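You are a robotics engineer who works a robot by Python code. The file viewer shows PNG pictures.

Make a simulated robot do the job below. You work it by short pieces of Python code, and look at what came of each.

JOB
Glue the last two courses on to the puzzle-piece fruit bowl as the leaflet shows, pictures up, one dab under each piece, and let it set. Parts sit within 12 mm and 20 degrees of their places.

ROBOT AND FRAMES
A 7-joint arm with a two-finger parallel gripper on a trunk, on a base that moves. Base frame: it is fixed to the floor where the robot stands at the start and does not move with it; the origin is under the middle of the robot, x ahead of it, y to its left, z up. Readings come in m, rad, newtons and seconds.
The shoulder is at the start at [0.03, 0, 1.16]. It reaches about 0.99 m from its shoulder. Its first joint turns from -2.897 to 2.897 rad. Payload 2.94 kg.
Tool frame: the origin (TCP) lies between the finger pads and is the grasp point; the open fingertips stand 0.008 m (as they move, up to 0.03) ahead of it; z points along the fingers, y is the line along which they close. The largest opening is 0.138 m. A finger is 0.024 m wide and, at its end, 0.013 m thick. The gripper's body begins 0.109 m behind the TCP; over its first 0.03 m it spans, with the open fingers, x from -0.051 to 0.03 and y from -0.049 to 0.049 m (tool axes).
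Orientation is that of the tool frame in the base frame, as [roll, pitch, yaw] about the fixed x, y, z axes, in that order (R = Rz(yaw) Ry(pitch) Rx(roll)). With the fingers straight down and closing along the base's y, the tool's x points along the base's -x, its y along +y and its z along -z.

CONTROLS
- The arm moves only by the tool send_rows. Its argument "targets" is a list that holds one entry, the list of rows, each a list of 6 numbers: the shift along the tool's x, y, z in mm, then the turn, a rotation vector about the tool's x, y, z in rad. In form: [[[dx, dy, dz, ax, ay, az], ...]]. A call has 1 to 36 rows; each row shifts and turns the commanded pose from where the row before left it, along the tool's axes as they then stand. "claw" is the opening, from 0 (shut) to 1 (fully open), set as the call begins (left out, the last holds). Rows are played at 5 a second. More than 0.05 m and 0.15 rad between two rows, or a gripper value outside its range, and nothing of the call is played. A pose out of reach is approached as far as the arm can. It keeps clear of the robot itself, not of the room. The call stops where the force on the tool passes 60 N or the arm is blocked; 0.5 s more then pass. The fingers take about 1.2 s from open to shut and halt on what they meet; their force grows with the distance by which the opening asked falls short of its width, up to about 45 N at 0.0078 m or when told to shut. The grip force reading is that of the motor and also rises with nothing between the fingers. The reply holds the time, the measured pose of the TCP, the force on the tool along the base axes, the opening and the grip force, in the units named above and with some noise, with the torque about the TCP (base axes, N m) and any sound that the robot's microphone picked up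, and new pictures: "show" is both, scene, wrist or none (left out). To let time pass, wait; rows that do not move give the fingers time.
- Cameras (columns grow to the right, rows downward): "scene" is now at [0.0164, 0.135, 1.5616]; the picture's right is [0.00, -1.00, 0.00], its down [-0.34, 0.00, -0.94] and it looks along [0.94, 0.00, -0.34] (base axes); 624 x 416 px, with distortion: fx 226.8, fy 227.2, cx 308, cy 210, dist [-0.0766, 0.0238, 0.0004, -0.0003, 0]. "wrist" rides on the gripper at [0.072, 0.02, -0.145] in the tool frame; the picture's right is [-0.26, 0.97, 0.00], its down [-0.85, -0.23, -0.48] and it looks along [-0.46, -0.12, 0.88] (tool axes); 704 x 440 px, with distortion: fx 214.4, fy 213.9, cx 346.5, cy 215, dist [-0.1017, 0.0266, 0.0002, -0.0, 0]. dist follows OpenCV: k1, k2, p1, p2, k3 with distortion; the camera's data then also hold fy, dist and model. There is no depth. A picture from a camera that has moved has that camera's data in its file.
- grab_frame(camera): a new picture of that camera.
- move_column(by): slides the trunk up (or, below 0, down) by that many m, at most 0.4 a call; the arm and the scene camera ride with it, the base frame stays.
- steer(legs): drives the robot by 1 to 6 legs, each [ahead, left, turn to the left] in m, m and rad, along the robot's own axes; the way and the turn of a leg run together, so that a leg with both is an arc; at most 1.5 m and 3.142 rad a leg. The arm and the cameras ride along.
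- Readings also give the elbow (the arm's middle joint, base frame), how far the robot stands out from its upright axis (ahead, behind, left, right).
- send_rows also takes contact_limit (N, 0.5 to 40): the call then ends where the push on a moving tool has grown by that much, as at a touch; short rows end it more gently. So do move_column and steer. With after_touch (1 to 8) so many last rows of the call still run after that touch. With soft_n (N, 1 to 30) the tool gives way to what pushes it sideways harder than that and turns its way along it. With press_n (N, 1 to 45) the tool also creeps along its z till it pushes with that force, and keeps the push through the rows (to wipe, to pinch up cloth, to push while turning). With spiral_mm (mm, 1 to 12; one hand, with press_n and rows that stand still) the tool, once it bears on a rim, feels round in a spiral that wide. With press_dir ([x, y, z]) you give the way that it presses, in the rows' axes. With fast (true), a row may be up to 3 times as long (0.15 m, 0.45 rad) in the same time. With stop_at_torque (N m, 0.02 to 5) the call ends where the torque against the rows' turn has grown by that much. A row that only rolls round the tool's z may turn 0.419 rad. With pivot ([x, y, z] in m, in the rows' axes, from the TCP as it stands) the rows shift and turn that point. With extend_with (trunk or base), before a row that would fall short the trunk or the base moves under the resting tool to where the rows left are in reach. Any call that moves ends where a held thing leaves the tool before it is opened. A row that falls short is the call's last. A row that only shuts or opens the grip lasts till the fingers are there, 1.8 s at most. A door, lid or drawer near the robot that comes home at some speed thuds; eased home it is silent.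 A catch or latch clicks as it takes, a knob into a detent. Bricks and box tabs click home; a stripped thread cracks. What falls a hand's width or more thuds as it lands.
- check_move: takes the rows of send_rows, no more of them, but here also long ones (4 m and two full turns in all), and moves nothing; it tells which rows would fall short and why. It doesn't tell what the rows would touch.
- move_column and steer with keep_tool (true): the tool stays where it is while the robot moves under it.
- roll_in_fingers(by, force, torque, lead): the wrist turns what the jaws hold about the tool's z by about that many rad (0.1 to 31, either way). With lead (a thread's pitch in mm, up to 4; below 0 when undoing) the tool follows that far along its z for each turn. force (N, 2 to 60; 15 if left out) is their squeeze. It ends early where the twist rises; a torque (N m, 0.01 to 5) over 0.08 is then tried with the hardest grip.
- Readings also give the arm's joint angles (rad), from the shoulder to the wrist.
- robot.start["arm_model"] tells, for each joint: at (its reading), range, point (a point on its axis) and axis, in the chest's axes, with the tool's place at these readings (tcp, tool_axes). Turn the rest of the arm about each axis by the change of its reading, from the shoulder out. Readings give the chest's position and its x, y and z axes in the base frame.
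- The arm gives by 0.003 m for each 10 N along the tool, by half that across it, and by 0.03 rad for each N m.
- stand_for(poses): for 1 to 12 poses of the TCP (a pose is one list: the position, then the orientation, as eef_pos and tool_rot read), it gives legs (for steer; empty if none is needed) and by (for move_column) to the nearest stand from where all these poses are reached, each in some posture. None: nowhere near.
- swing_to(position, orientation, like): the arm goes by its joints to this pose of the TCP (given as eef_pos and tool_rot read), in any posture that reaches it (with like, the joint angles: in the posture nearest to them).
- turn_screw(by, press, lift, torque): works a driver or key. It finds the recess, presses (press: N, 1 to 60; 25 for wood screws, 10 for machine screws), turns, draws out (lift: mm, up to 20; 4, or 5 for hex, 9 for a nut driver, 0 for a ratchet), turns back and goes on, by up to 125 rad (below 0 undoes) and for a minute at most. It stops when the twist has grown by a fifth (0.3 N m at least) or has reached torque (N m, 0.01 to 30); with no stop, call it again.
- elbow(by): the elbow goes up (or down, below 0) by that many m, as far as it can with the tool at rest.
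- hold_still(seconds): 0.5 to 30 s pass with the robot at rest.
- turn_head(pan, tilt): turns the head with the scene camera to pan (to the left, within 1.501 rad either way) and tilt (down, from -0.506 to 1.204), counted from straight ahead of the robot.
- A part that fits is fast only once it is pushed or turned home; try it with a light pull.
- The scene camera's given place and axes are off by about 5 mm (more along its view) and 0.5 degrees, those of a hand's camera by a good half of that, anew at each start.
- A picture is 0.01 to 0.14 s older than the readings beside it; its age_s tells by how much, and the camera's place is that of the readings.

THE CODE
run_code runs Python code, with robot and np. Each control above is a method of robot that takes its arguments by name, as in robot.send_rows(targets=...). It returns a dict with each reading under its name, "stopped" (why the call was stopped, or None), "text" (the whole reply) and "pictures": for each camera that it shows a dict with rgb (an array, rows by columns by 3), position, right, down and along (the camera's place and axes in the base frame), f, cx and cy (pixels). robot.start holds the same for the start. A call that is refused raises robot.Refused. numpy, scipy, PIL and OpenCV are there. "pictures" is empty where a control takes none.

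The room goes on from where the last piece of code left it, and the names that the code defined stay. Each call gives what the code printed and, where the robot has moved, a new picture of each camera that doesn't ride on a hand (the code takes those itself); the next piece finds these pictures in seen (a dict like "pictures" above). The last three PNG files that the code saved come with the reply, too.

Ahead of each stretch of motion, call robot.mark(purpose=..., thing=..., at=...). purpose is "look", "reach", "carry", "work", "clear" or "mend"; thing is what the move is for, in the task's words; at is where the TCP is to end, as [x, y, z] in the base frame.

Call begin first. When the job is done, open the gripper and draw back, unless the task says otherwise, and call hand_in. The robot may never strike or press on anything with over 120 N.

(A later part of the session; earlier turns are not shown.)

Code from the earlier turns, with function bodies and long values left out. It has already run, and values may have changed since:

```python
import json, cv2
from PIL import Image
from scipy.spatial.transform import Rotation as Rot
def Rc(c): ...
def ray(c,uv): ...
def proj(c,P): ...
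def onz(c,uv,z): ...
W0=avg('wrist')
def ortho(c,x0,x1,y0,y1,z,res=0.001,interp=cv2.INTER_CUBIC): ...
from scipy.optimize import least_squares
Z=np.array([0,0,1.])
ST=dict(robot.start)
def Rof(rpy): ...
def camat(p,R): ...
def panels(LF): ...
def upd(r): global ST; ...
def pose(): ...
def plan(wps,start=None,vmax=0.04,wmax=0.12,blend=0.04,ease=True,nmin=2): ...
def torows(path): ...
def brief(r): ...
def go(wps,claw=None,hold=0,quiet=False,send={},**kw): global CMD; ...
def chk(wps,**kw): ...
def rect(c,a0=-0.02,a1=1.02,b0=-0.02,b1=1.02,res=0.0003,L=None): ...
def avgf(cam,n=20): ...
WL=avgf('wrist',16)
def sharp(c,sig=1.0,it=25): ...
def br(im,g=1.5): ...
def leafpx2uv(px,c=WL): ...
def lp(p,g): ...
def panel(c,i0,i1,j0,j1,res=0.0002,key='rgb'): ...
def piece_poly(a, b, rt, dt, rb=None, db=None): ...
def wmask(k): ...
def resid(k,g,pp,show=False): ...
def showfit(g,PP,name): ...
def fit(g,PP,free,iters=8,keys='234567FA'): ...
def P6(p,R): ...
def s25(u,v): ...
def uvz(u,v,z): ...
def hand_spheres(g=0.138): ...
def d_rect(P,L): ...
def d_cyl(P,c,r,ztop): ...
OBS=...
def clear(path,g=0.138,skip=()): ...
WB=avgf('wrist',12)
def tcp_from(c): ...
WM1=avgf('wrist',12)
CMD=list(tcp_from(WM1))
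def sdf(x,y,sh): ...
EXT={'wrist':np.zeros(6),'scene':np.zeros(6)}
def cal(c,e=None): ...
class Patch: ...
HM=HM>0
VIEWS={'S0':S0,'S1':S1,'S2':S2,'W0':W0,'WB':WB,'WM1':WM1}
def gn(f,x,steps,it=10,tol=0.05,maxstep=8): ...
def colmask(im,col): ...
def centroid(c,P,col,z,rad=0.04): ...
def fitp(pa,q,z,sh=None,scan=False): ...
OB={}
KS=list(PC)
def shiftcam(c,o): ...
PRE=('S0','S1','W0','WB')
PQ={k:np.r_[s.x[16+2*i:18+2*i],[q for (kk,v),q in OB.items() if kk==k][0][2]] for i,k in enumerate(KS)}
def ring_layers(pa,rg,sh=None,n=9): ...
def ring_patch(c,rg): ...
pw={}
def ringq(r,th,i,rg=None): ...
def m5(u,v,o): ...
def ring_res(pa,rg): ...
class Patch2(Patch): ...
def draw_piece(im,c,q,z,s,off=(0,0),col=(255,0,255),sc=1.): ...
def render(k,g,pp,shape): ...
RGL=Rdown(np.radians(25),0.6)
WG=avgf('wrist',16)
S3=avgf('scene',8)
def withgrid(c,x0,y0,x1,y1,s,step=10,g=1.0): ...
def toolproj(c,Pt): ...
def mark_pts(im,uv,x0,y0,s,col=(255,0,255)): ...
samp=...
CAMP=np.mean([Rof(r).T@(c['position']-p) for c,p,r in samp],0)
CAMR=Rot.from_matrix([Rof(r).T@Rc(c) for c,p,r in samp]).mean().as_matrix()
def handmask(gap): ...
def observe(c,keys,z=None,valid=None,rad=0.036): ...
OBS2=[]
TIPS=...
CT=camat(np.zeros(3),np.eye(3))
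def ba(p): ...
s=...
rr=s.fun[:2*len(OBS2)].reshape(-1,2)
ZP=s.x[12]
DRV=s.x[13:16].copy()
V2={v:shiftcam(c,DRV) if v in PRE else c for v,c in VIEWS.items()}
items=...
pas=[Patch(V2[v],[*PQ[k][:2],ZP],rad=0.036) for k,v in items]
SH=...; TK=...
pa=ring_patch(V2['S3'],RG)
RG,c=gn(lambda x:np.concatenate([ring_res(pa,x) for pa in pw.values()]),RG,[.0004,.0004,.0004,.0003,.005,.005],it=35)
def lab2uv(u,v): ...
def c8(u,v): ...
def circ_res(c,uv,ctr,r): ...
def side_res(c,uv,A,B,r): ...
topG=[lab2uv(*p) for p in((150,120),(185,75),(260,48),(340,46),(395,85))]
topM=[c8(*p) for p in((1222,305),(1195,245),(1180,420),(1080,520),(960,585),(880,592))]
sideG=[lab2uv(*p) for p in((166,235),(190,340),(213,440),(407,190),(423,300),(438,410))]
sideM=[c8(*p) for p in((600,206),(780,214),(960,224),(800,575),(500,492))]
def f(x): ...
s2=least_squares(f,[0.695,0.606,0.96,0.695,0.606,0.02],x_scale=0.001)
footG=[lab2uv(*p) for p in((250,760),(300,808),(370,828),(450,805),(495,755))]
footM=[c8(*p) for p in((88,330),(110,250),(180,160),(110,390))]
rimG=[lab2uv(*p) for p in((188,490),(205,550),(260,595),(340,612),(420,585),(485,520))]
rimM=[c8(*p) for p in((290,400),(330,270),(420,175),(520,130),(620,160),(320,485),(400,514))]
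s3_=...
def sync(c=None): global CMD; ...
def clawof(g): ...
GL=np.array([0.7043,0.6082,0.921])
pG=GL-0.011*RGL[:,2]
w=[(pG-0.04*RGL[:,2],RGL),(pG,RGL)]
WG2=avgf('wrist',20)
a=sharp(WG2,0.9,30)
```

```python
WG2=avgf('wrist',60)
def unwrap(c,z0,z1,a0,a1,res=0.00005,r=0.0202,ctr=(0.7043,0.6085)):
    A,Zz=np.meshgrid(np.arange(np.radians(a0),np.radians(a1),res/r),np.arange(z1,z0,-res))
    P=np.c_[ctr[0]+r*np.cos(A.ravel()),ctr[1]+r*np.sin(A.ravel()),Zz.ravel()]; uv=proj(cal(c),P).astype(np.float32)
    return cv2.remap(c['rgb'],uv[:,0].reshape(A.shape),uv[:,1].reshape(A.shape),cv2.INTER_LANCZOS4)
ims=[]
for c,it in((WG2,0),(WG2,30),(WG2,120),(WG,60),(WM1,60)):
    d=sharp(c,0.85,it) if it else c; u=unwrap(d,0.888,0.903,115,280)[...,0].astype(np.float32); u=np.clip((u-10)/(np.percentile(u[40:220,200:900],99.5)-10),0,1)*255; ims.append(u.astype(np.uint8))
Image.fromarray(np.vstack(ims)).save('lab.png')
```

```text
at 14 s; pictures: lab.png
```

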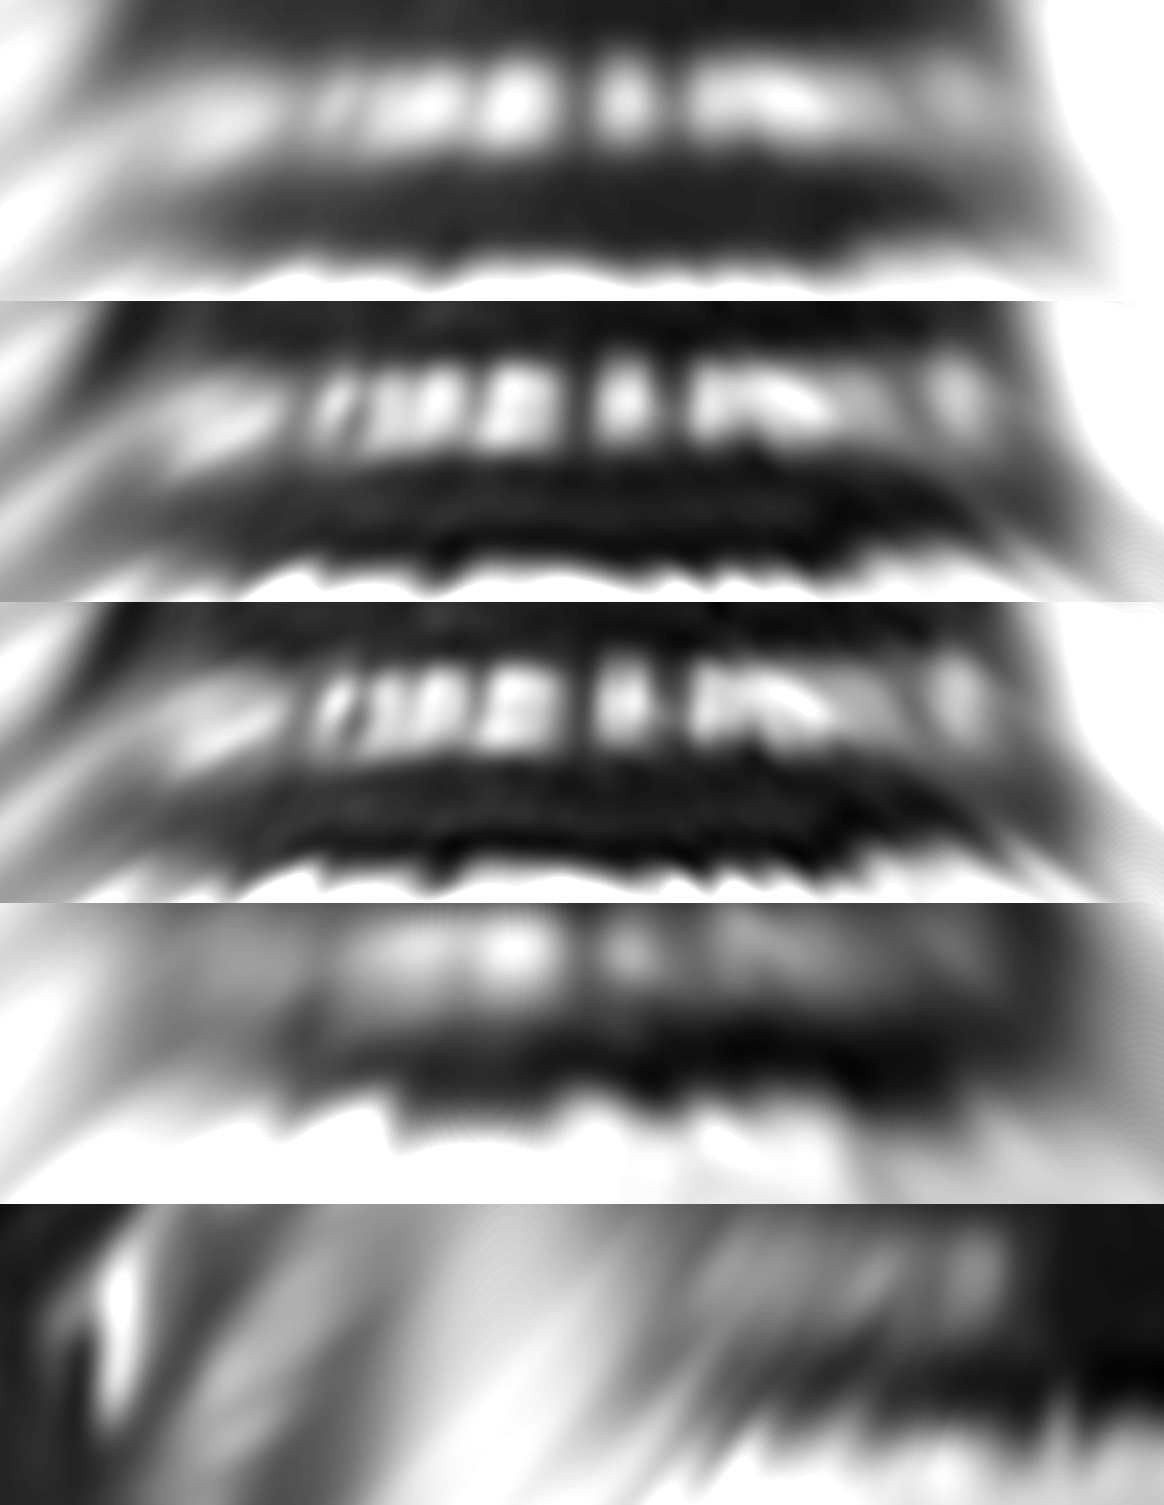

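```python
sync(WG2)
pG=pG+[0,0,-0.002]
robot.mark(purpose='reach',thing='glue bottle',at=[float(x) for x in pG])
r=go([(pG,RGL)],claw=clawof(0.0375),hold=4)
WG3=avgf('wrist',8); print('off',tcp_from(WG3)[0]-pG, r['moment'])
Image.fromarray(np.array(Image.fromarray(WG3['rgb'][80:280,260:440]).resize((180*4,200*4),Image.LANCZOS))[::-1,::-1]).save('lab.png')
```

```text
t 15.3 pos [0.7002, 0.6062, 0.9284] rot [-3.136, 0.594, -2.705] F [0.8, -0.1, -0.3] gap 0.0397 grip 7.6 stopped None
   ['mean force: [0.44, 0.0, 0.53]', "joints allow a turn about the tool's z of: [3.84, -4.712]"]
   err mm [1.5291 0.6249 0.3213] rad [-0.0067  0.0035 -0.0029] rows 6
off [0.0004 0.0002 0.0003] [0.04, 0.02, -0.01]
at 15 s; pictures: scene, lab.png
```

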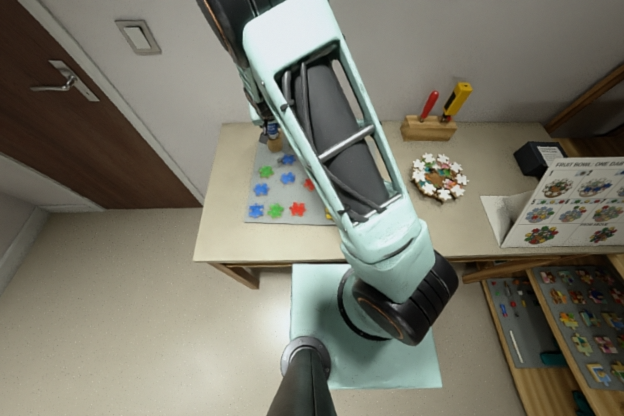

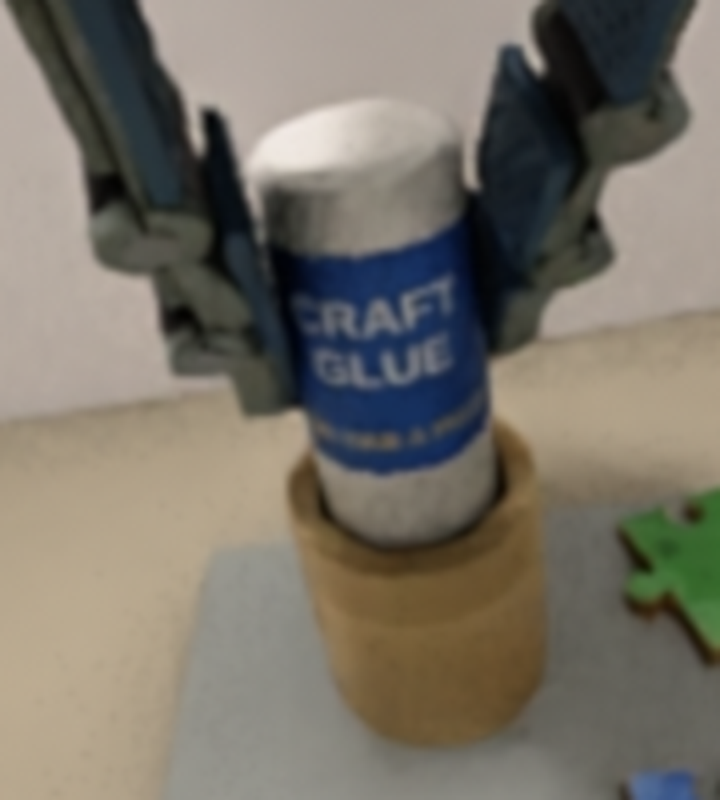

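```python
GRASP=tcp_from(WG3)
robot.mark(purpose='carry',thing='glue bottle',at=[float(x) for x in pG+[0,0,0.09]])
r=go([(pG+[0,0,0.09],RGL)],vmax=0.025,hold=2)
WG4=avgf('wrist',20); S4=avgf('scene',8); print('off',tcp_from(WG4)[0]-CMD[0], r['moment'])
a=sharp(WG4,0.9,15)
Image.fromarray(withgrid(a,270,60,420,270,5)).save('lab.png')
```

```text
t 17.0 pos [0.6998, 0.6076, 1.0201] rot [-3.136, 0.594, -2.705] F [0.6, 0.8, -1.7] gap 0.0397 grip 7.6 stopped None
   ['mean force: [-0.26, 0.34, -0.8]', "joints allow a turn about the tool's z of: [3.665, -4.363]"]
   err mm [1.1291 2.0249 2.0213] rad [-0.0067  0.0035 -0.0029] rows 8
off [0.0014 0.0016 0.0014] [0.01, -0.01, 0.02]
at 17 s; pictures: scene, lab.png
```

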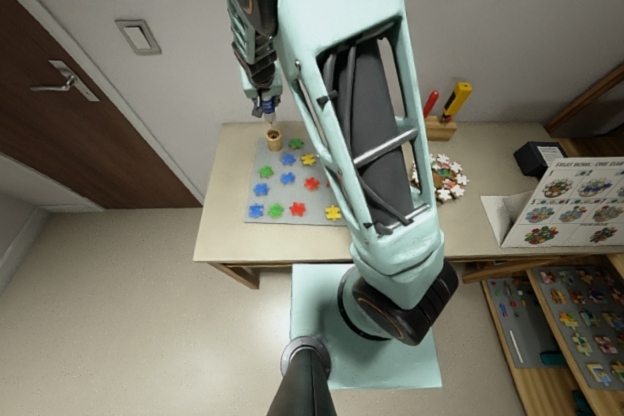

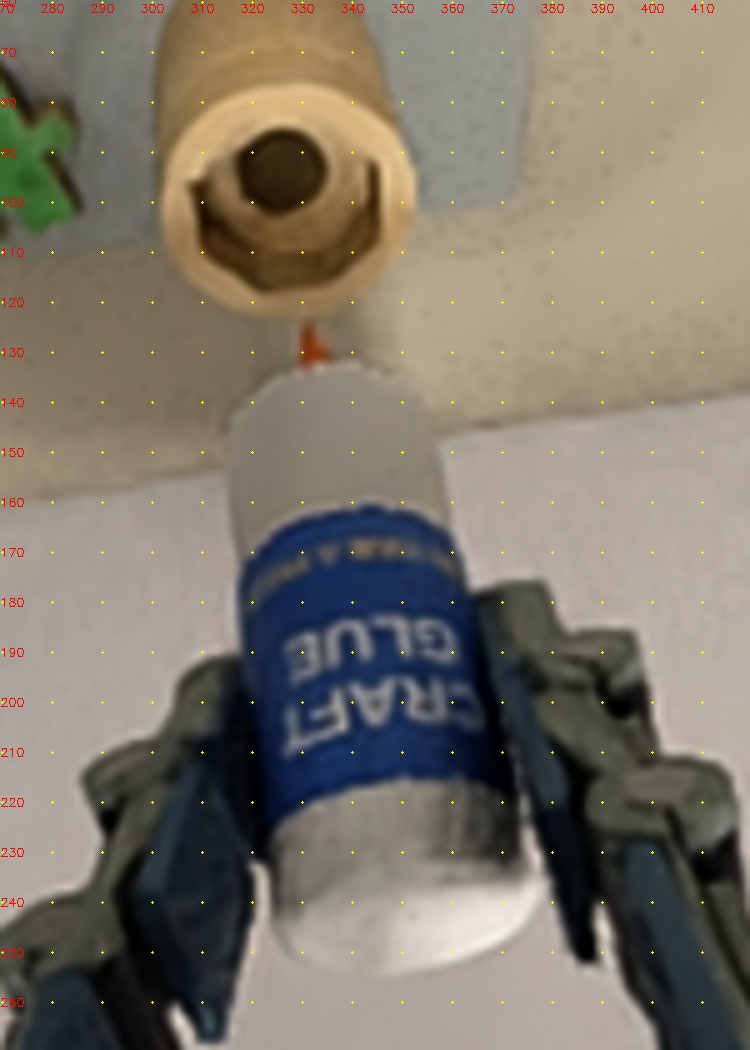

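```python
p,R=tcp_from(WG4); pg,Rg=GRASP
ax0=Rg.T@(np.array([0.7043,0.6085,0.9])-pg); ax0[1]=0; axd=Rg.T@np.array([0,0,-1.])
def tip_from(uv):
    ct=cal(CT); d=ray(ct,uv)[0]; o=ct['position']
    A=np.c_[axd,-d]; t=np.linalg.lstsq(A,o-ax0,rcond=None)[0]; return o+d*t[1],np.linalg.norm(ax0+axd*t[0]-o-d*t[1])
CT=camat(np.zeros(3),np.eye(3))
TIP,e=tip_from((331.2,123.8)); print('tip tool',TIP,e,'world',p+R@TIP,'at grasp',pg+Rg@TIP)
im=withgrid(sharp(S4,0.8,10),250,85,295,155,12); mark_pts(im,proj(cal(S4),p+R@TIP),250,85,12); Image.fromarray(im).save('lab.png')
R1,R2,D1,D2=0.0885,0.1006,np.radians(10.1),np.radians(15.85)
def loc(P,q): 
    c,s=np.cos(q[2]),np.sin(q[2]); x=P[...,0]-q[0]; y=P[...,1]-q[1]; return x*c+y*s,-x*s+y*c
def bestdab(ql,scl,qu,wc=0.15):
    X,Y=np.meshgrid(np.arange(-.025,.025,.00025),np.arange(-.025,.025,.00025)); P=np.stack([X+qu[0],Y+qu[1]],-1)
    dl=-sdf(*loc(P,ql),SH*scl); du=-sdf(*loc(P,qu),SH); sc=np.minimum(dl,du)-wc*np.hypot(X,Y); i=np.unravel_index(sc.argmax(),sc.shape)
    return P[i],dl[i],du[i],np.hypot(X,Y)[i]
qw,qb,qt=ringq(RG[3],RG[4],0),ringq(R1,RG[4]+D1,0),ringq(R2,RG[4]+D2,0)
for wc in(0.15,0.5,0.8):
    P,*m=bestdab(qw,0.84,qb,wc); print('blue',np.array(loc(P,qw))*1e3,np.array(loc(P,qb))*1e3,np.array(m)*1e3)
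    P,*m=bestdab(qb,1,qt,wc); print('top',np.array(loc(P,qb))*1e3,np.array(loc(P,qt))*1e3,np.array(m)*1e3)
X,Y=np.meshgrid(np.arange(-.06,.06,.0002),np.arange(.06,-.06,-.0002)); P=np.stack([X+qb[0],Y+qb[1]],-1); im=np.full(X.shape+(3,),120.)
for q,sc,col in[(ringq(RG[3],RG[4],i),0.84,(255,255,255)) for i in(-1,0,1)]+[(ringq(R1,RG[4]+D1,i),1,(0,60,255)) for i in(-1,0,1)]+[(qt,1,(255,0,0))]:
    d=sdf(*loc(P,q),SH*sc); im[d<0]=im[d<0]*0.6+0.4*np.array(col); im[np.abs(d)<0.0002]=col; im[np.hypot(P[...,0]-q[0],P[...,1]-q[1])<0.0008]=col
Image.fromarray(im.astype(np.uint8)).save('o1.png')
```

```text
tip tool [0.0566 0.0006 0.0944] 0.0003975147010321225 world [0.705  0.6097 0.9096] at grasp [0.7043 0.6086 0.8185]
blue [8.7309 8.3613] [-2.4112 -6.8419] [7.1046 7.1357 7.2543]
top [8.3737 5.9703] [-3.6155 -3.7653] [10.2843 10.4017  5.2202]
blue [ 9.8564 14.    ] [-0.3142 -1.4879] [ 5.8907 12.2483  1.5207]
top [10.298   9.5125] [-1.346  -0.4338] [ 8.5537 13.3492  1.4142]
blue [ 9.9053 14.2452] [-0.2231 -1.2551] [ 5.7645 12.4796  1.2748]
top [10.4804  9.978 ] [-1.118   0.0112] [ 8.3713 13.7556  1.118 ]
at 17 s; pictures: lab.png, o1.png
```

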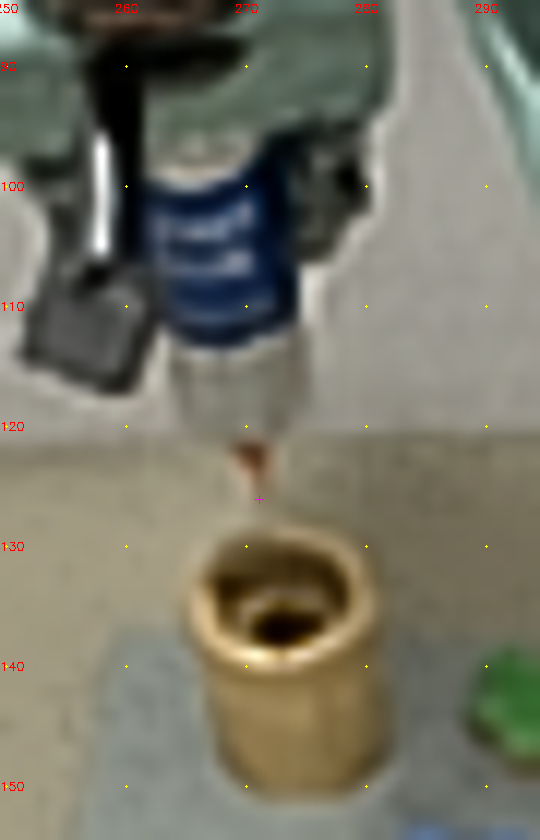

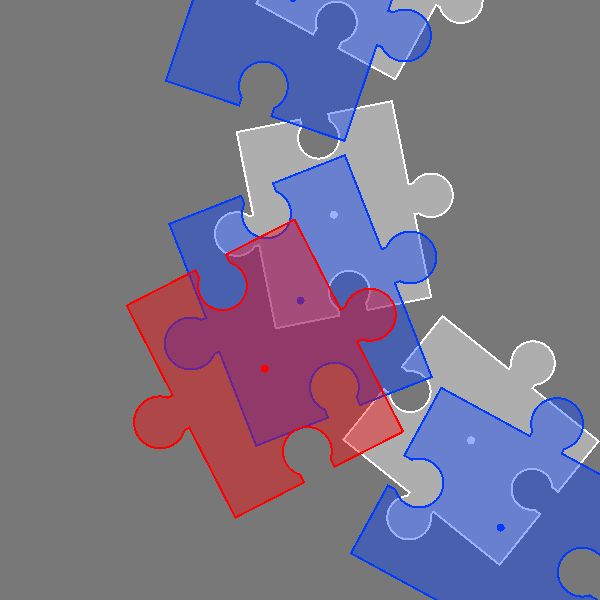

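```python
OBS['glue']=lambda P:d_cyl(P,(0.7043,0.608),0.029,0.872)
def toworld(q,xy): 
    c,s=np.cos(q[2]),np.sin(q[2]); return np.array([q[0]+c*xy[0]-s*xy[1],q[1]+s*xy[0]+c*xy[1]])
def spot_blue(i): return toworld(ringq(RG[3],RG[4],i),(0.008,0.0095))
def Rdab(yaw): return Rot.from_euler('z',yaw-np.radians(25)).as_matrix()@GRASP[1]
RD=Rdab(np.radians(-18))
def dabpose(xy,z,R=None):
    R=RD if R is None else R; return np.array([xy[0],xy[1],z])-R@TIP
ZW=RG[2]
pa_=dabpose(spot_blue(0),ZW+0.025)
w=[(np.array([0.66,0.5,1.03]),Rdab(np.radians(17))),(pa_+[0,0.06,0.025],RD),(pa_,RD)]
print(pa_,clear(plan(w),0.04),[clear([(dabpose(spot_blue(i),ZW),RD)],0.04)['leaf'] for i in range(9)]); chk(w)
robot.mark(purpose='carry',thing='glue bottle, to the first place of step 2',at=[float(x) for x in pa_])
go(w,hold=1)
WD=avgf('wrist',12); S5=avgf('scene',8); print('off',tcp_from(WD)[0]-CMD[0])
def overlay(c,box,s,pieces,pts=(),g=1.0):
    x0,y0,x1,y1=box; im=br(np.array(Image.fromarray(c['rgb'][y0:y1,x0:x1]).resize(((x1-x0)*s,(y1-y0)*s),Image.BICUBIC)),g)
    for q,z,sc in pieces: draw_piece(im,c,q,z,s,(x0,y0),sc=sc)
    if len(pts): mark_pts(im,proj(cal(c),pts),x0,y0,s,(0,255,0))
    return im
whites=lambda:[(ringq(RG[3],RG[4],i),RG[2],0.84) for i in range(9)]
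Image.fromarray(overlay(WD,(220,50,460,240),5,whites(),[[*spot_blue(i),ZW] for i in range(3)])).save('o1.png')
```

```text
[ 0.6113 -0.0228  0.9877] {'leaf': 0.134, 'wall': 0.171, 'tools': 0.289, 'glue': 0.123} [0.133, 0.079, 0.056, 0.091, 0.149, 0.198, 0.223, 0.22, 0.188]
every row is in reach
t 22.4 pos [0.613, -0.0221, 0.9887] rot [-3.14, 0.593, 2.831] F [0.2, 0.6, -1.0] gap 0.0397 grip 7.9 stopped None
   ["joints allow a turn about the tool's z of: [4.887, -4.189]"]
   err mm [1.7466 0.6592 0.9956] rad [0.0015 0.0005 0.0031] rows 19
off [0.0023 0.0019 0.0008]
at 22 s; pictures: scene, o1.png
```

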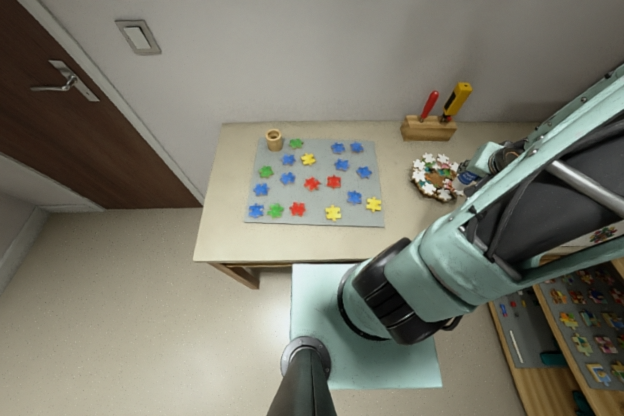

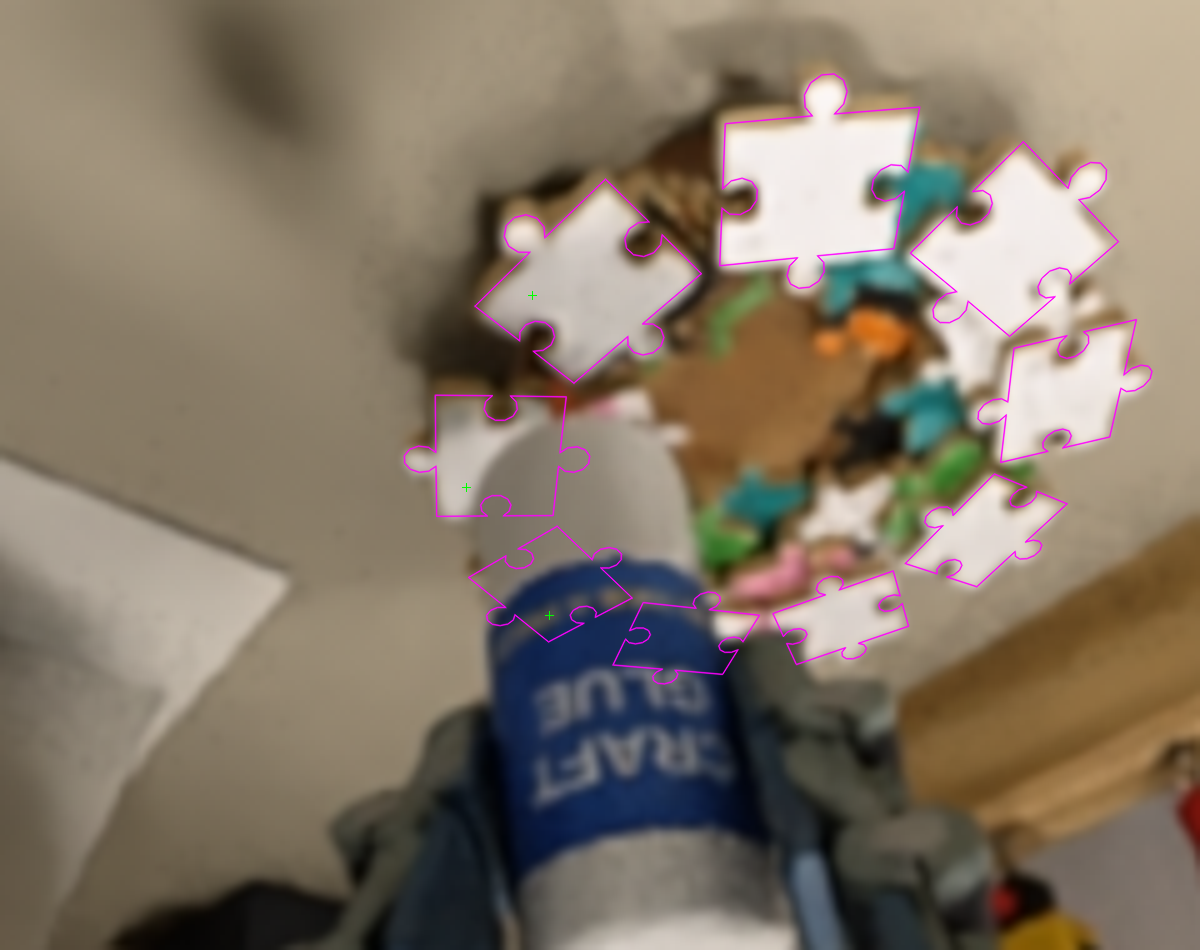

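```python
a=withgrid(sharp(WG4,0.9,15),300,105,390,265,6); b=withgrid(sharp(WD,0.9,15),300,105,390,265,6)
Image.fromarray(np.hstack([a,b])).save('o1.png')
vm=handmask(0.04).astype(np.uint8); cv2.fillPoly(vm,[np.array([(310,135),(328,118),(362,128),(372,180),(390,260),(300,260)])],0); BM=vm>0
pa=Patch(WD,RG[:3],rad=0.115,valid=BM); pa.w0=ring_layers(pa,RG[:5])[1]; pa.lo,pa.hi=130,185; pw['WD']=pa
x,c=gn(lambda x:ring_res(pa,x),RG,[.0004,.0004,.0004,.0003,.005,.005],it=35); print(x,np.degrees(x[4]),c)
RG,c=gn(lambda x:np.concatenate([ring_res(pw[v],x) for v in('WD','WM1','WB')]),RG,[.0004,.0004,.0004,.0003,.005,.005],it=35); print(RG,np.degrees(RG[4]),c)
```

```text
[0.702  0.0007 0.8506 0.0776 3.3401 0.8454] 191.3762173653212 4561.242
[0.699  0.0017 0.853  0.077  3.3404 0.8191] 191.3885064972878 13736.86
at 22 s; pictures: o1.png
```

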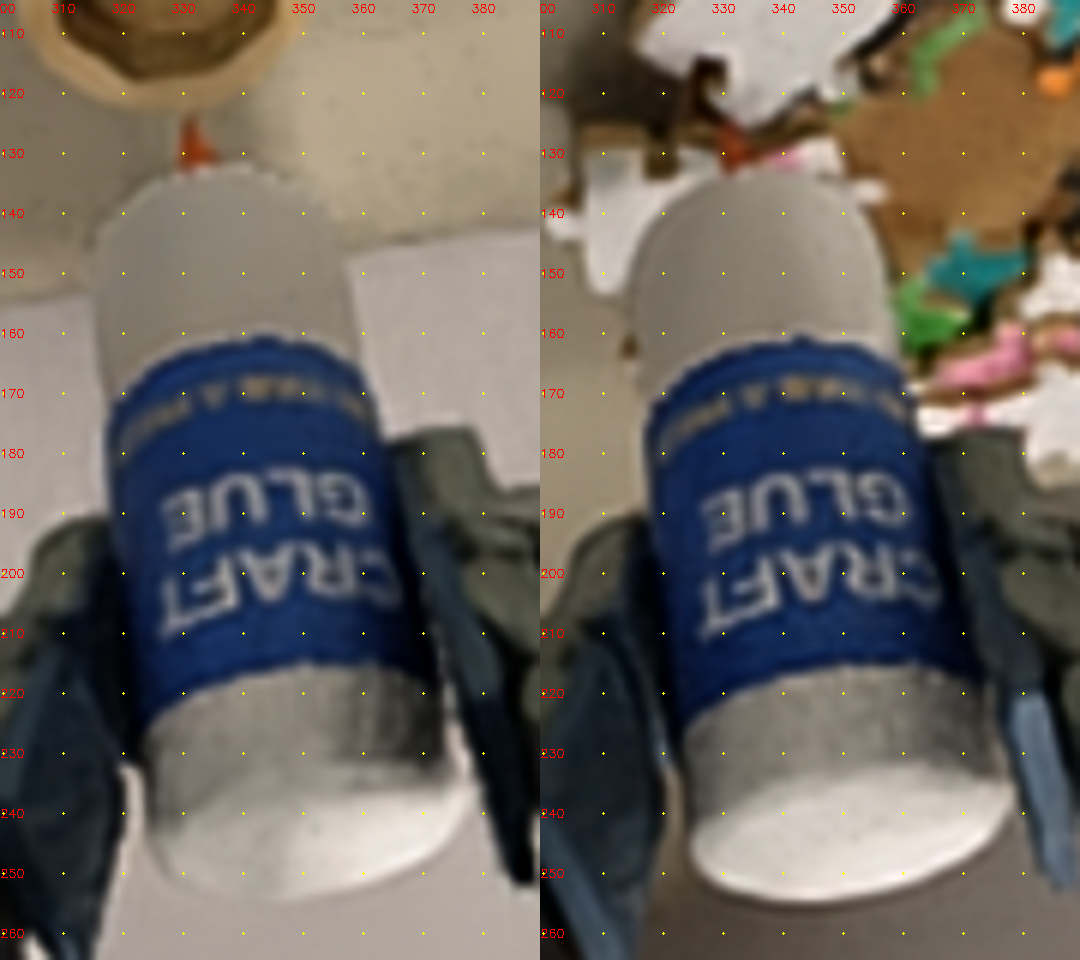

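```python
def raw(pts,R=None,claw=None,quiet=False,**send):
    # rows through the given positions, orientation kept (or eased to R)
    global CMD
    R0_=CMD[1]; R=R0_ if R is None else R; rv=Rot.from_matrix(R0_.T@R).as_rotvec(); n=min(len(pts),3)
    path=[(CMD[0],R0_)]+[(np.array(p,float),R0_@Rot.from_rotvec(rv*min(1,(i+1)/n)).as_matrix()) for i,p in enumerate(pts)]
    a=dict(targets=[torows(path)],**send)
    if claw is not None:a['claw']=float(claw)
    r=upd(robot.send_rows(**a)); CMD=[path[-1][0].copy(),path[-1][1].copy()]
    if not quiet: brief(r)
    if r['stopped']: sync()
    return r
def tipnow(c):
    p,R=tcp_from(c); return p+R@TIP
sync(WD); ZW=RG[2]
p0=CMD[0].copy(); p1=dabpose(spot_blue(0),ZW+0.006,CMD[1])
pts=[p0+(p1-p0)*t for t in(0.25,0.5,0.75,0.93,1)]+[p1-Z*0.0004*(k+1) for k in range(28)]
robot.mark(purpose='work',thing='dab of glue, step 2, first place',at=[float(x) for x in dabpose(spot_blue(0),ZW)])
r=raw(pts,contact_limit=1.5)
WD2=avgf('wrist',8); print('tip',tipnow(WD2),'want',spot_blue(0),ZW)
Image.fromarray(overlay(sharp(WD2,0.9,10),(290,80,380,160),10,[],[[*spot_blue(0),ZW]])).save('o1.png')
```

```text
t 29.5 pos [0.613, -0.0236, 0.9617] rot [-3.138, 0.593, 2.831] F [0.4, 0.6, -2.0] gap 0.0397 grip 7.9 stopped None
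   ["joints allow a turn about the tool's z of: [5.411, -4.887]"]
tip [ 0.6175 -0.0252  0.8522] want [ 0.6176 -0.0244] 0.8529596641091066
at 29 s; pictures: scene, o1.png
```

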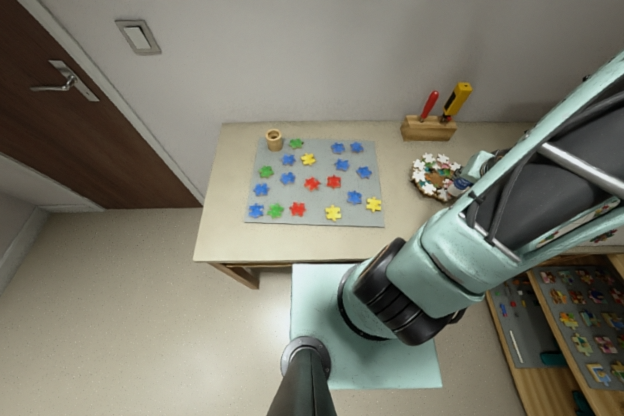

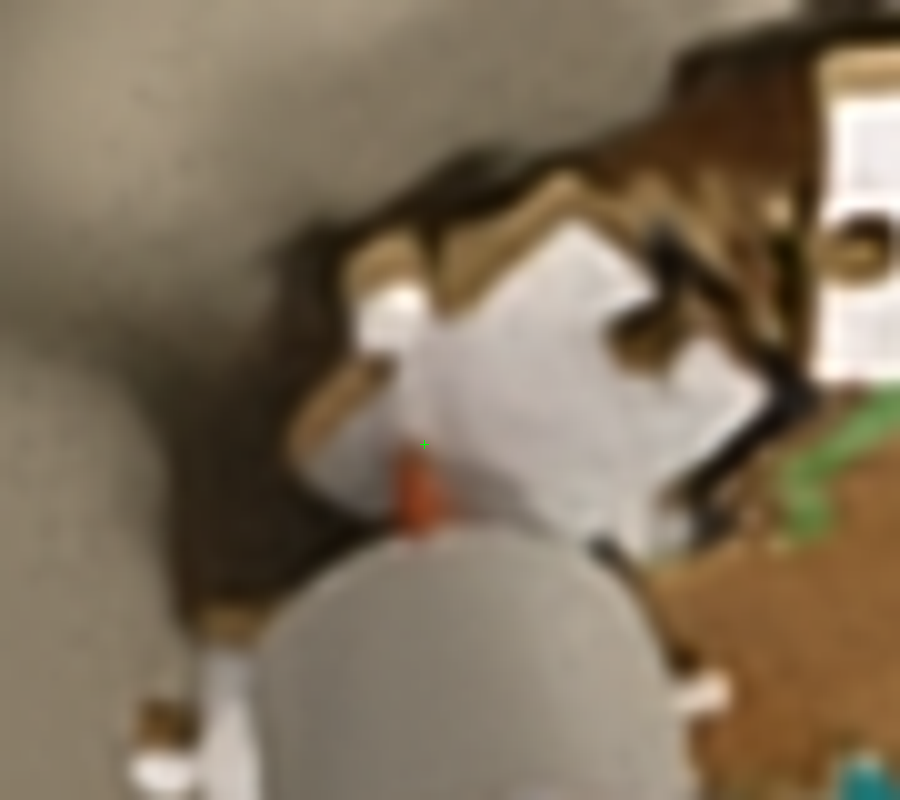

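```python
print(r['text'])
r=upd(robot.hold_still(seconds=1.0)); print(r['text'])
c=avgf('wrist',4); print('tip',tipnow(c))
```

```text
time_s: 29.5
eef_pos: [0.613, -0.0236, 0.9617]
tool_rot: [-3.138, 0.593, 2.831]
ft_force: [0.4, 0.6, -2.0]
moment: [-0.01, -0.01, 0.03]
finger_gap: 0.0397
grip_force: 7.9
joint angles: [0.792, 0.304, -0.103, 2.428, -0.904, -0.253, 0.635]
elbow: [0.3354, 0.1359, 1.4926]
joints allow a turn about the tool's z of: [5.411, -4.887]
trunk travel left (down, up): [-0.38, 0.073]
robot x, y, heading: [0.1905, 0.1994, 0.259]
stands out: [0.393, 0.283, 0.283, 0.367]
chest position: [0.1872, 0.1991, 1.1587]
chest axes: [[0.9663, 0.2572, 0.0], [-0.2572, 0.9663, 0.0001], [0.0, -0.0001, 1.0]]
head pan, tilt: [0.0, 1.098]
time_s: 30.5
eef_pos: [0.6131, -0.0234, 0.9617]
tool_rot: [-3.138, 0.593, 2.831]
ft_force: [-0.3, 0.1, -0.7]
mean force: [-0.15, -0.33, -1.27]
moment: [0.01, 0.02, 0.03]
finger_gap: 0.0397
grip_force: 7.6
joint angles: [0.794, 0.304, -0.103, 2.428, -0.904, -0.255, 0.637]
elbow: [0.3354, 0.1359, 1.4926]
trunk travel left (down, up): [-0.38, 0.073]
robot x, y, heading: [0.1905, 0.1994, 0.259]
stands out: [0.393, 0.283, 0.283, 0.366]
chest position: [0.1873, 0.1991, 1.1587]
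chest axes: [[0.9663, 0.2572, -0.0001], [-0.2572, 0.9663, 0.0001], [0.0001, 0.0, 1.0]]
head pan, tilt: [0.0, 1.098]
tip [ 0.6176 -0.0251  0.8523]
at 30 s; pictures: scene
```

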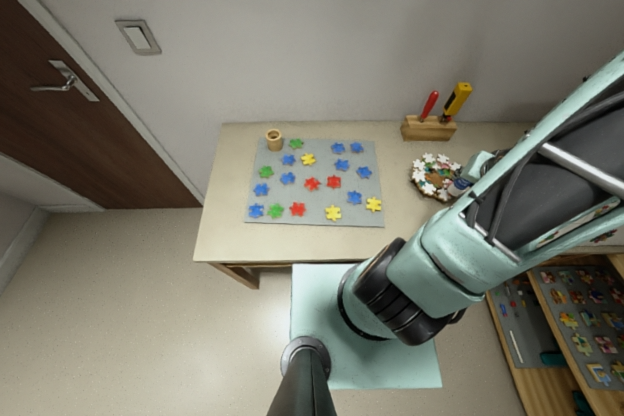

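```python
sync(c); p0=CMD[0].copy()
r=raw([p0-Z*0.0005*(k+1) for k in range(12)],contact_limit=1.5); print(r['text'])
WD2=avgf('wrist',8); print('tip',tipnow(WD2),'moved',tcp_from(WD2)[0]-p0)
Image.fromarray(overlay(sharp(WD2,0.9,10),(290,80,380,160),10,[],[[*spot_blue(0),ZW]])).save('o1.png')
```

```text
t 31.5 pos [0.6131, -0.0236, 0.9604] rot [-3.138, 0.593, 2.831] F [0.4, -0.4, -0.1] gap 0.0397 grip 7.6 stopped stopped in row 3: the force on the tool changed by as much as was asked; the commanded pose now lies on the row's line, as far along as the tool got
   ["joints allow a turn about the tool's z of: [5.411, -4.887]", "stopped in row 3: the force on the tool changed by as much as was asked; the commanded pose now lies on the row's line, as far along as the tool got"]
time_s: 31.5
eef_pos: [0.6131, -0.0236, 0.9604]
tool_rot: [-3.138, 0.593, 2.831]
ft_force: [0.4, -0.4, -0.1]
moment: [-0.01, 0.01, -0.01]
finger_gap: 0.0397
grip_force: 7.6
joint angles: [0.789, 0.307, -0.108, 2.426, -0.897, -0.258, 0.628]
elbow: [0.3367, 0.1327, 1.4922]
joints allow a turn about the tool's z of: [5.411, -4.887]
trunk travel left (down, up): [-0.38, 0.073]
robot x, y, heading: [0.1905, 0.1994, 0.259]
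stands out: [0.393, 0.283, 0.283, 0.367]
chest position: [0.1872, 0.1992, 1.1587]
chest axes: [[0.9663, 0.2572, 0.0], [-0.2572, 0.9663, 0.0], [0.0, 0.0, 1.0]]
head pan, tilt: [0.0, 1.098]
stopped in row 3: the force on the tool changed by as much as was asked; the commanded pose now lies on the row's line, as far along as the tool got
tip [ 0.6172 -0.0262  0.8505] moved [-0.0004 -0.001  -0.0018]
at 32 s; pictures: scene, o1.png
```

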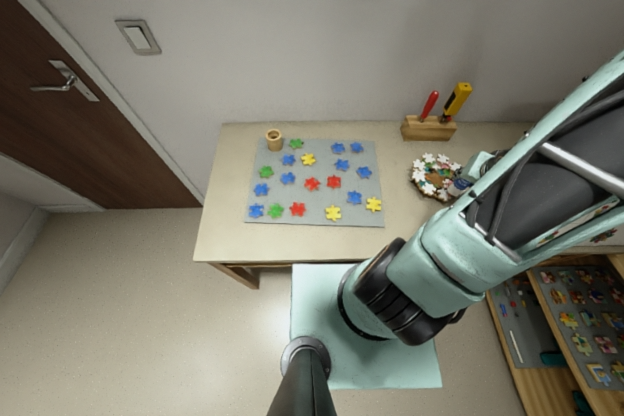

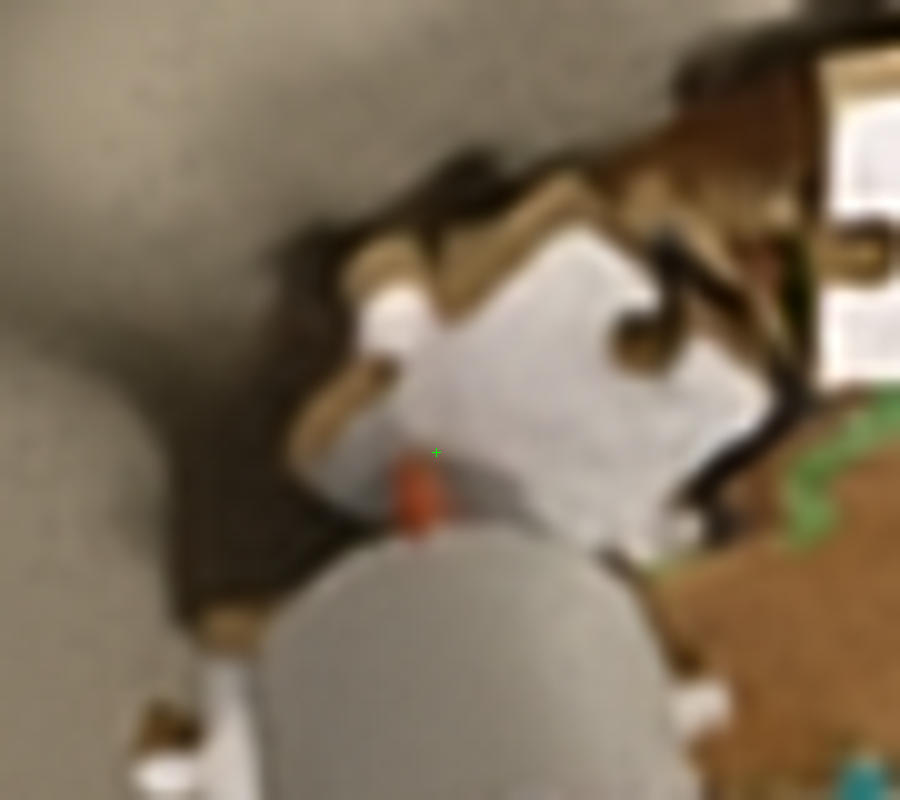

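```python
WD2=avgf('wrist',20); sync(WD2); p0=CMD[0].copy(); T0=tipnow(WD2)
robot.mark(purpose='work',thing='dab of glue, step 2: lift the nozzle',at=[float(x) for x in p0+Z*0.015])
r=raw([p0+Z*0.004,p0+Z*0.011,p0+Z*0.015])
WD3=avgf('wrist',30); print('moved',tcp_from(WD3)[0]-p0)
def oz(c,P,z,rad=0.03,res=0.0001,it=15): return ortho(cal(sharp(c,0.9,it) if it else c),P[0]-rad,P[0]+rad,P[1]-rad,P[1]+rad,z,res)[:int(2*rad/res)-1,:int(2*rad/res)-1]
def stretch(im,lo,hi): return np.clip((im.astype(np.float32)-lo)/(hi-lo)*255,0,255).astype(np.uint8)
ims=[oz(c,T0,0.852,0.025) for c in(WD,WD2,WD3)]
Image.fromarray(np.vstack([np.hstack(ims),stretch(np.hstack(ims),120,240)])).save('o1.png')
```

```text
t 32.6 pos [0.6119, -0.0256, 0.9756] rot [-3.136, 0.592, 2.829] F [0.3, -0.3, -1.5] gap 0.0397 grip 7.4 stopped None
   ["joints allow a turn about the tool's z of: [4.887, -4.189]"]
moved [ 0.0004 -0.0018  0.0151]
at 33 s; pictures: scene, o1.png
```

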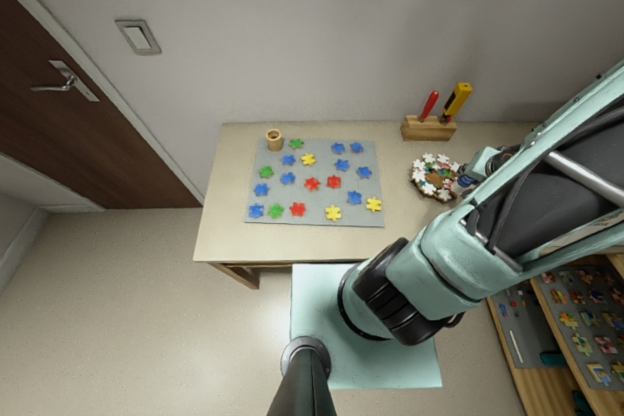

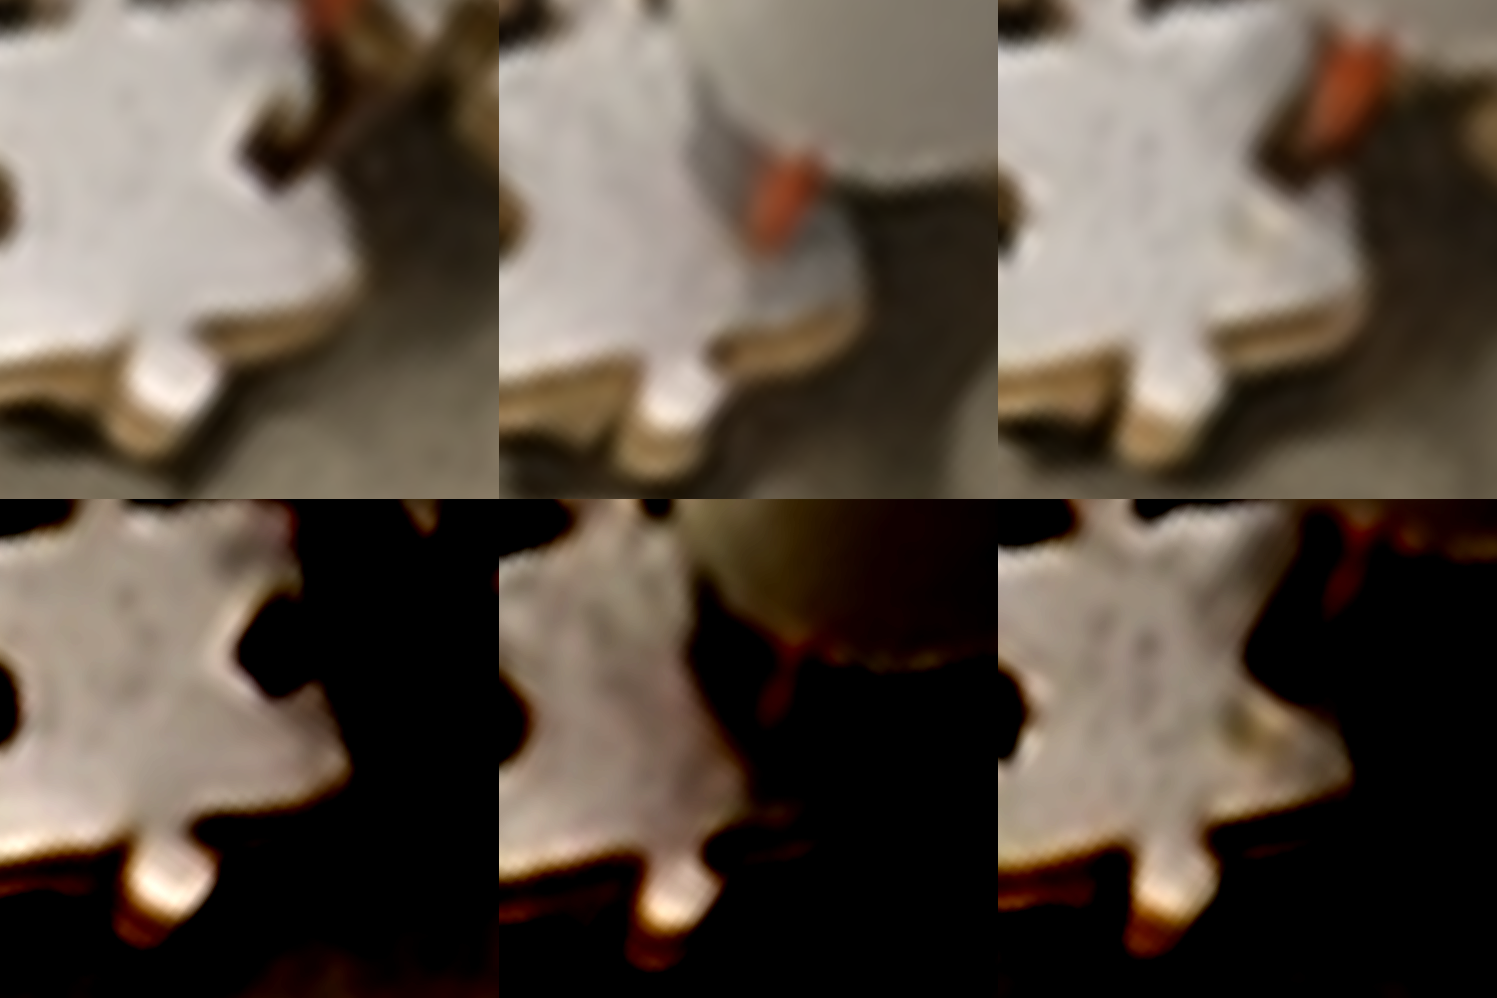

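```python
def ozf(c,P,z,rad=0.03,res=0.0001):
    d=dict(cal(c)); d['rgb']=c['f32']; return ortho(d,P[0]-rad,P[0]+rad,P[1]-rad,P[1]+rad,z,res)[:int(2*rad/res)-1,:int(2*rad/res)-1]
def yel(im): return stretch((im[...,0]+im[...,1])/2-im[...,2],-2,25)
ims=[yel(ozf(c,T0,0.852,0.025)) for c in(WD,WD2,WD3)]
raws=[stretch(np.array(Image.fromarray(c['rgb'][y:y+40,x:x+40]).resize((499,499),Image.NEAREST)),110,230) for c,(x,y) in((WD,(310,85)),(WD2,(312,100)),(WD3,(312,92)))]
Image.fromarray(np.vstack([np.repeat(np.hstack(ims)[...,None],3,2),np.hstack(raws)])).save('o1.png')
```

```text
at 33 s; pictures: o1.png
```

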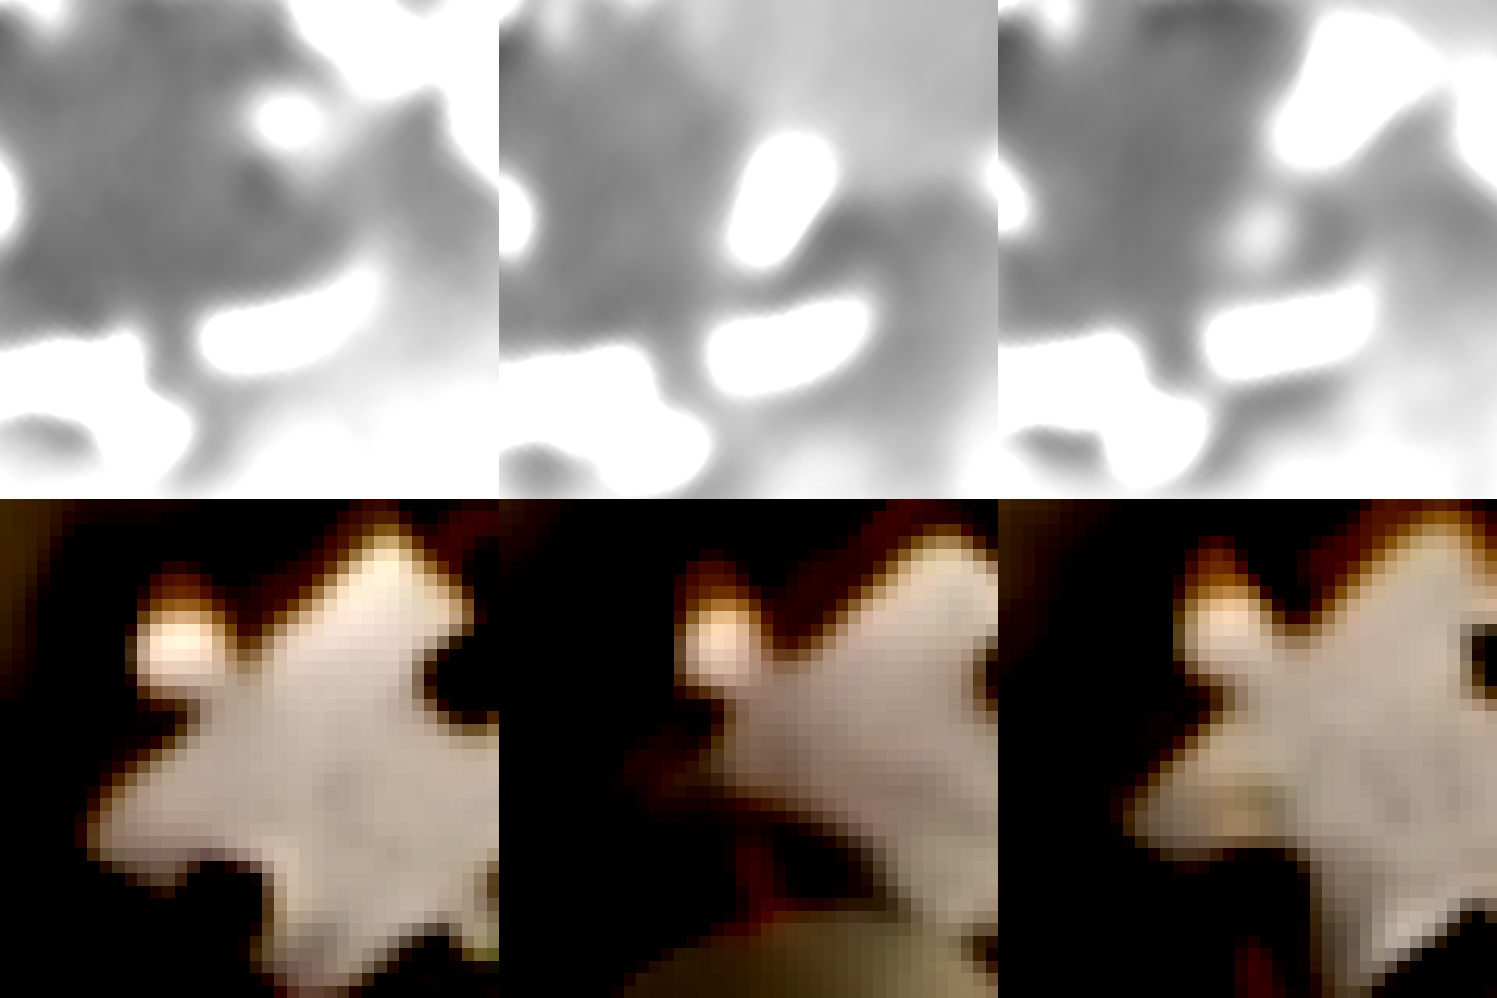

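```python
ZW=0.852; DABS={('b',0):T0}
def hover_dab(xy,z,thing,h=0.013,via=()):
    p=dabpose(xy,z+h); robot.mark(purpose='carry',thing=thing,at=[float(x) for x in p])
    go(list(via)+[(p,RD)],vmax=0.03,quiet=True); c=avgf('wrist',12); print('hover off',(tcp_from(c)[0]-p)*1e3,'t',ST['time_s']); return c
c=hover_dab(spot_blue(1),ZW,'glue bottle, to the second place of step 2',via=[(dabpose((spot_blue(0)+spot_blue(1))/2,ZW+0.02),RD)])
def dabview(cs,Ps,z,name='o1.png',rad=0.02,lo=110,hi=235):
    a=[stretch(oz(c,P,z,rad,res=rad/200,it=10),lo,hi) for c,P in zip(cs,Ps)]; b=[np.repeat(yel(ozf(c,P,z,rad,res=rad/200))[...,None],3,2) for c,P in zip(cs,Ps)]
    Image.fromarray(np.vstack([np.hstack(a),np.hstack(b)])).save(name)
WH1=c; dabview([WD,c,c],[T0,T0,spot_blue(1)],ZW)
```

```text
hover off [ 1.0005 -1.0113 -0.3786] t 33.8
at 34 s; pictures: scene, o1.png
```

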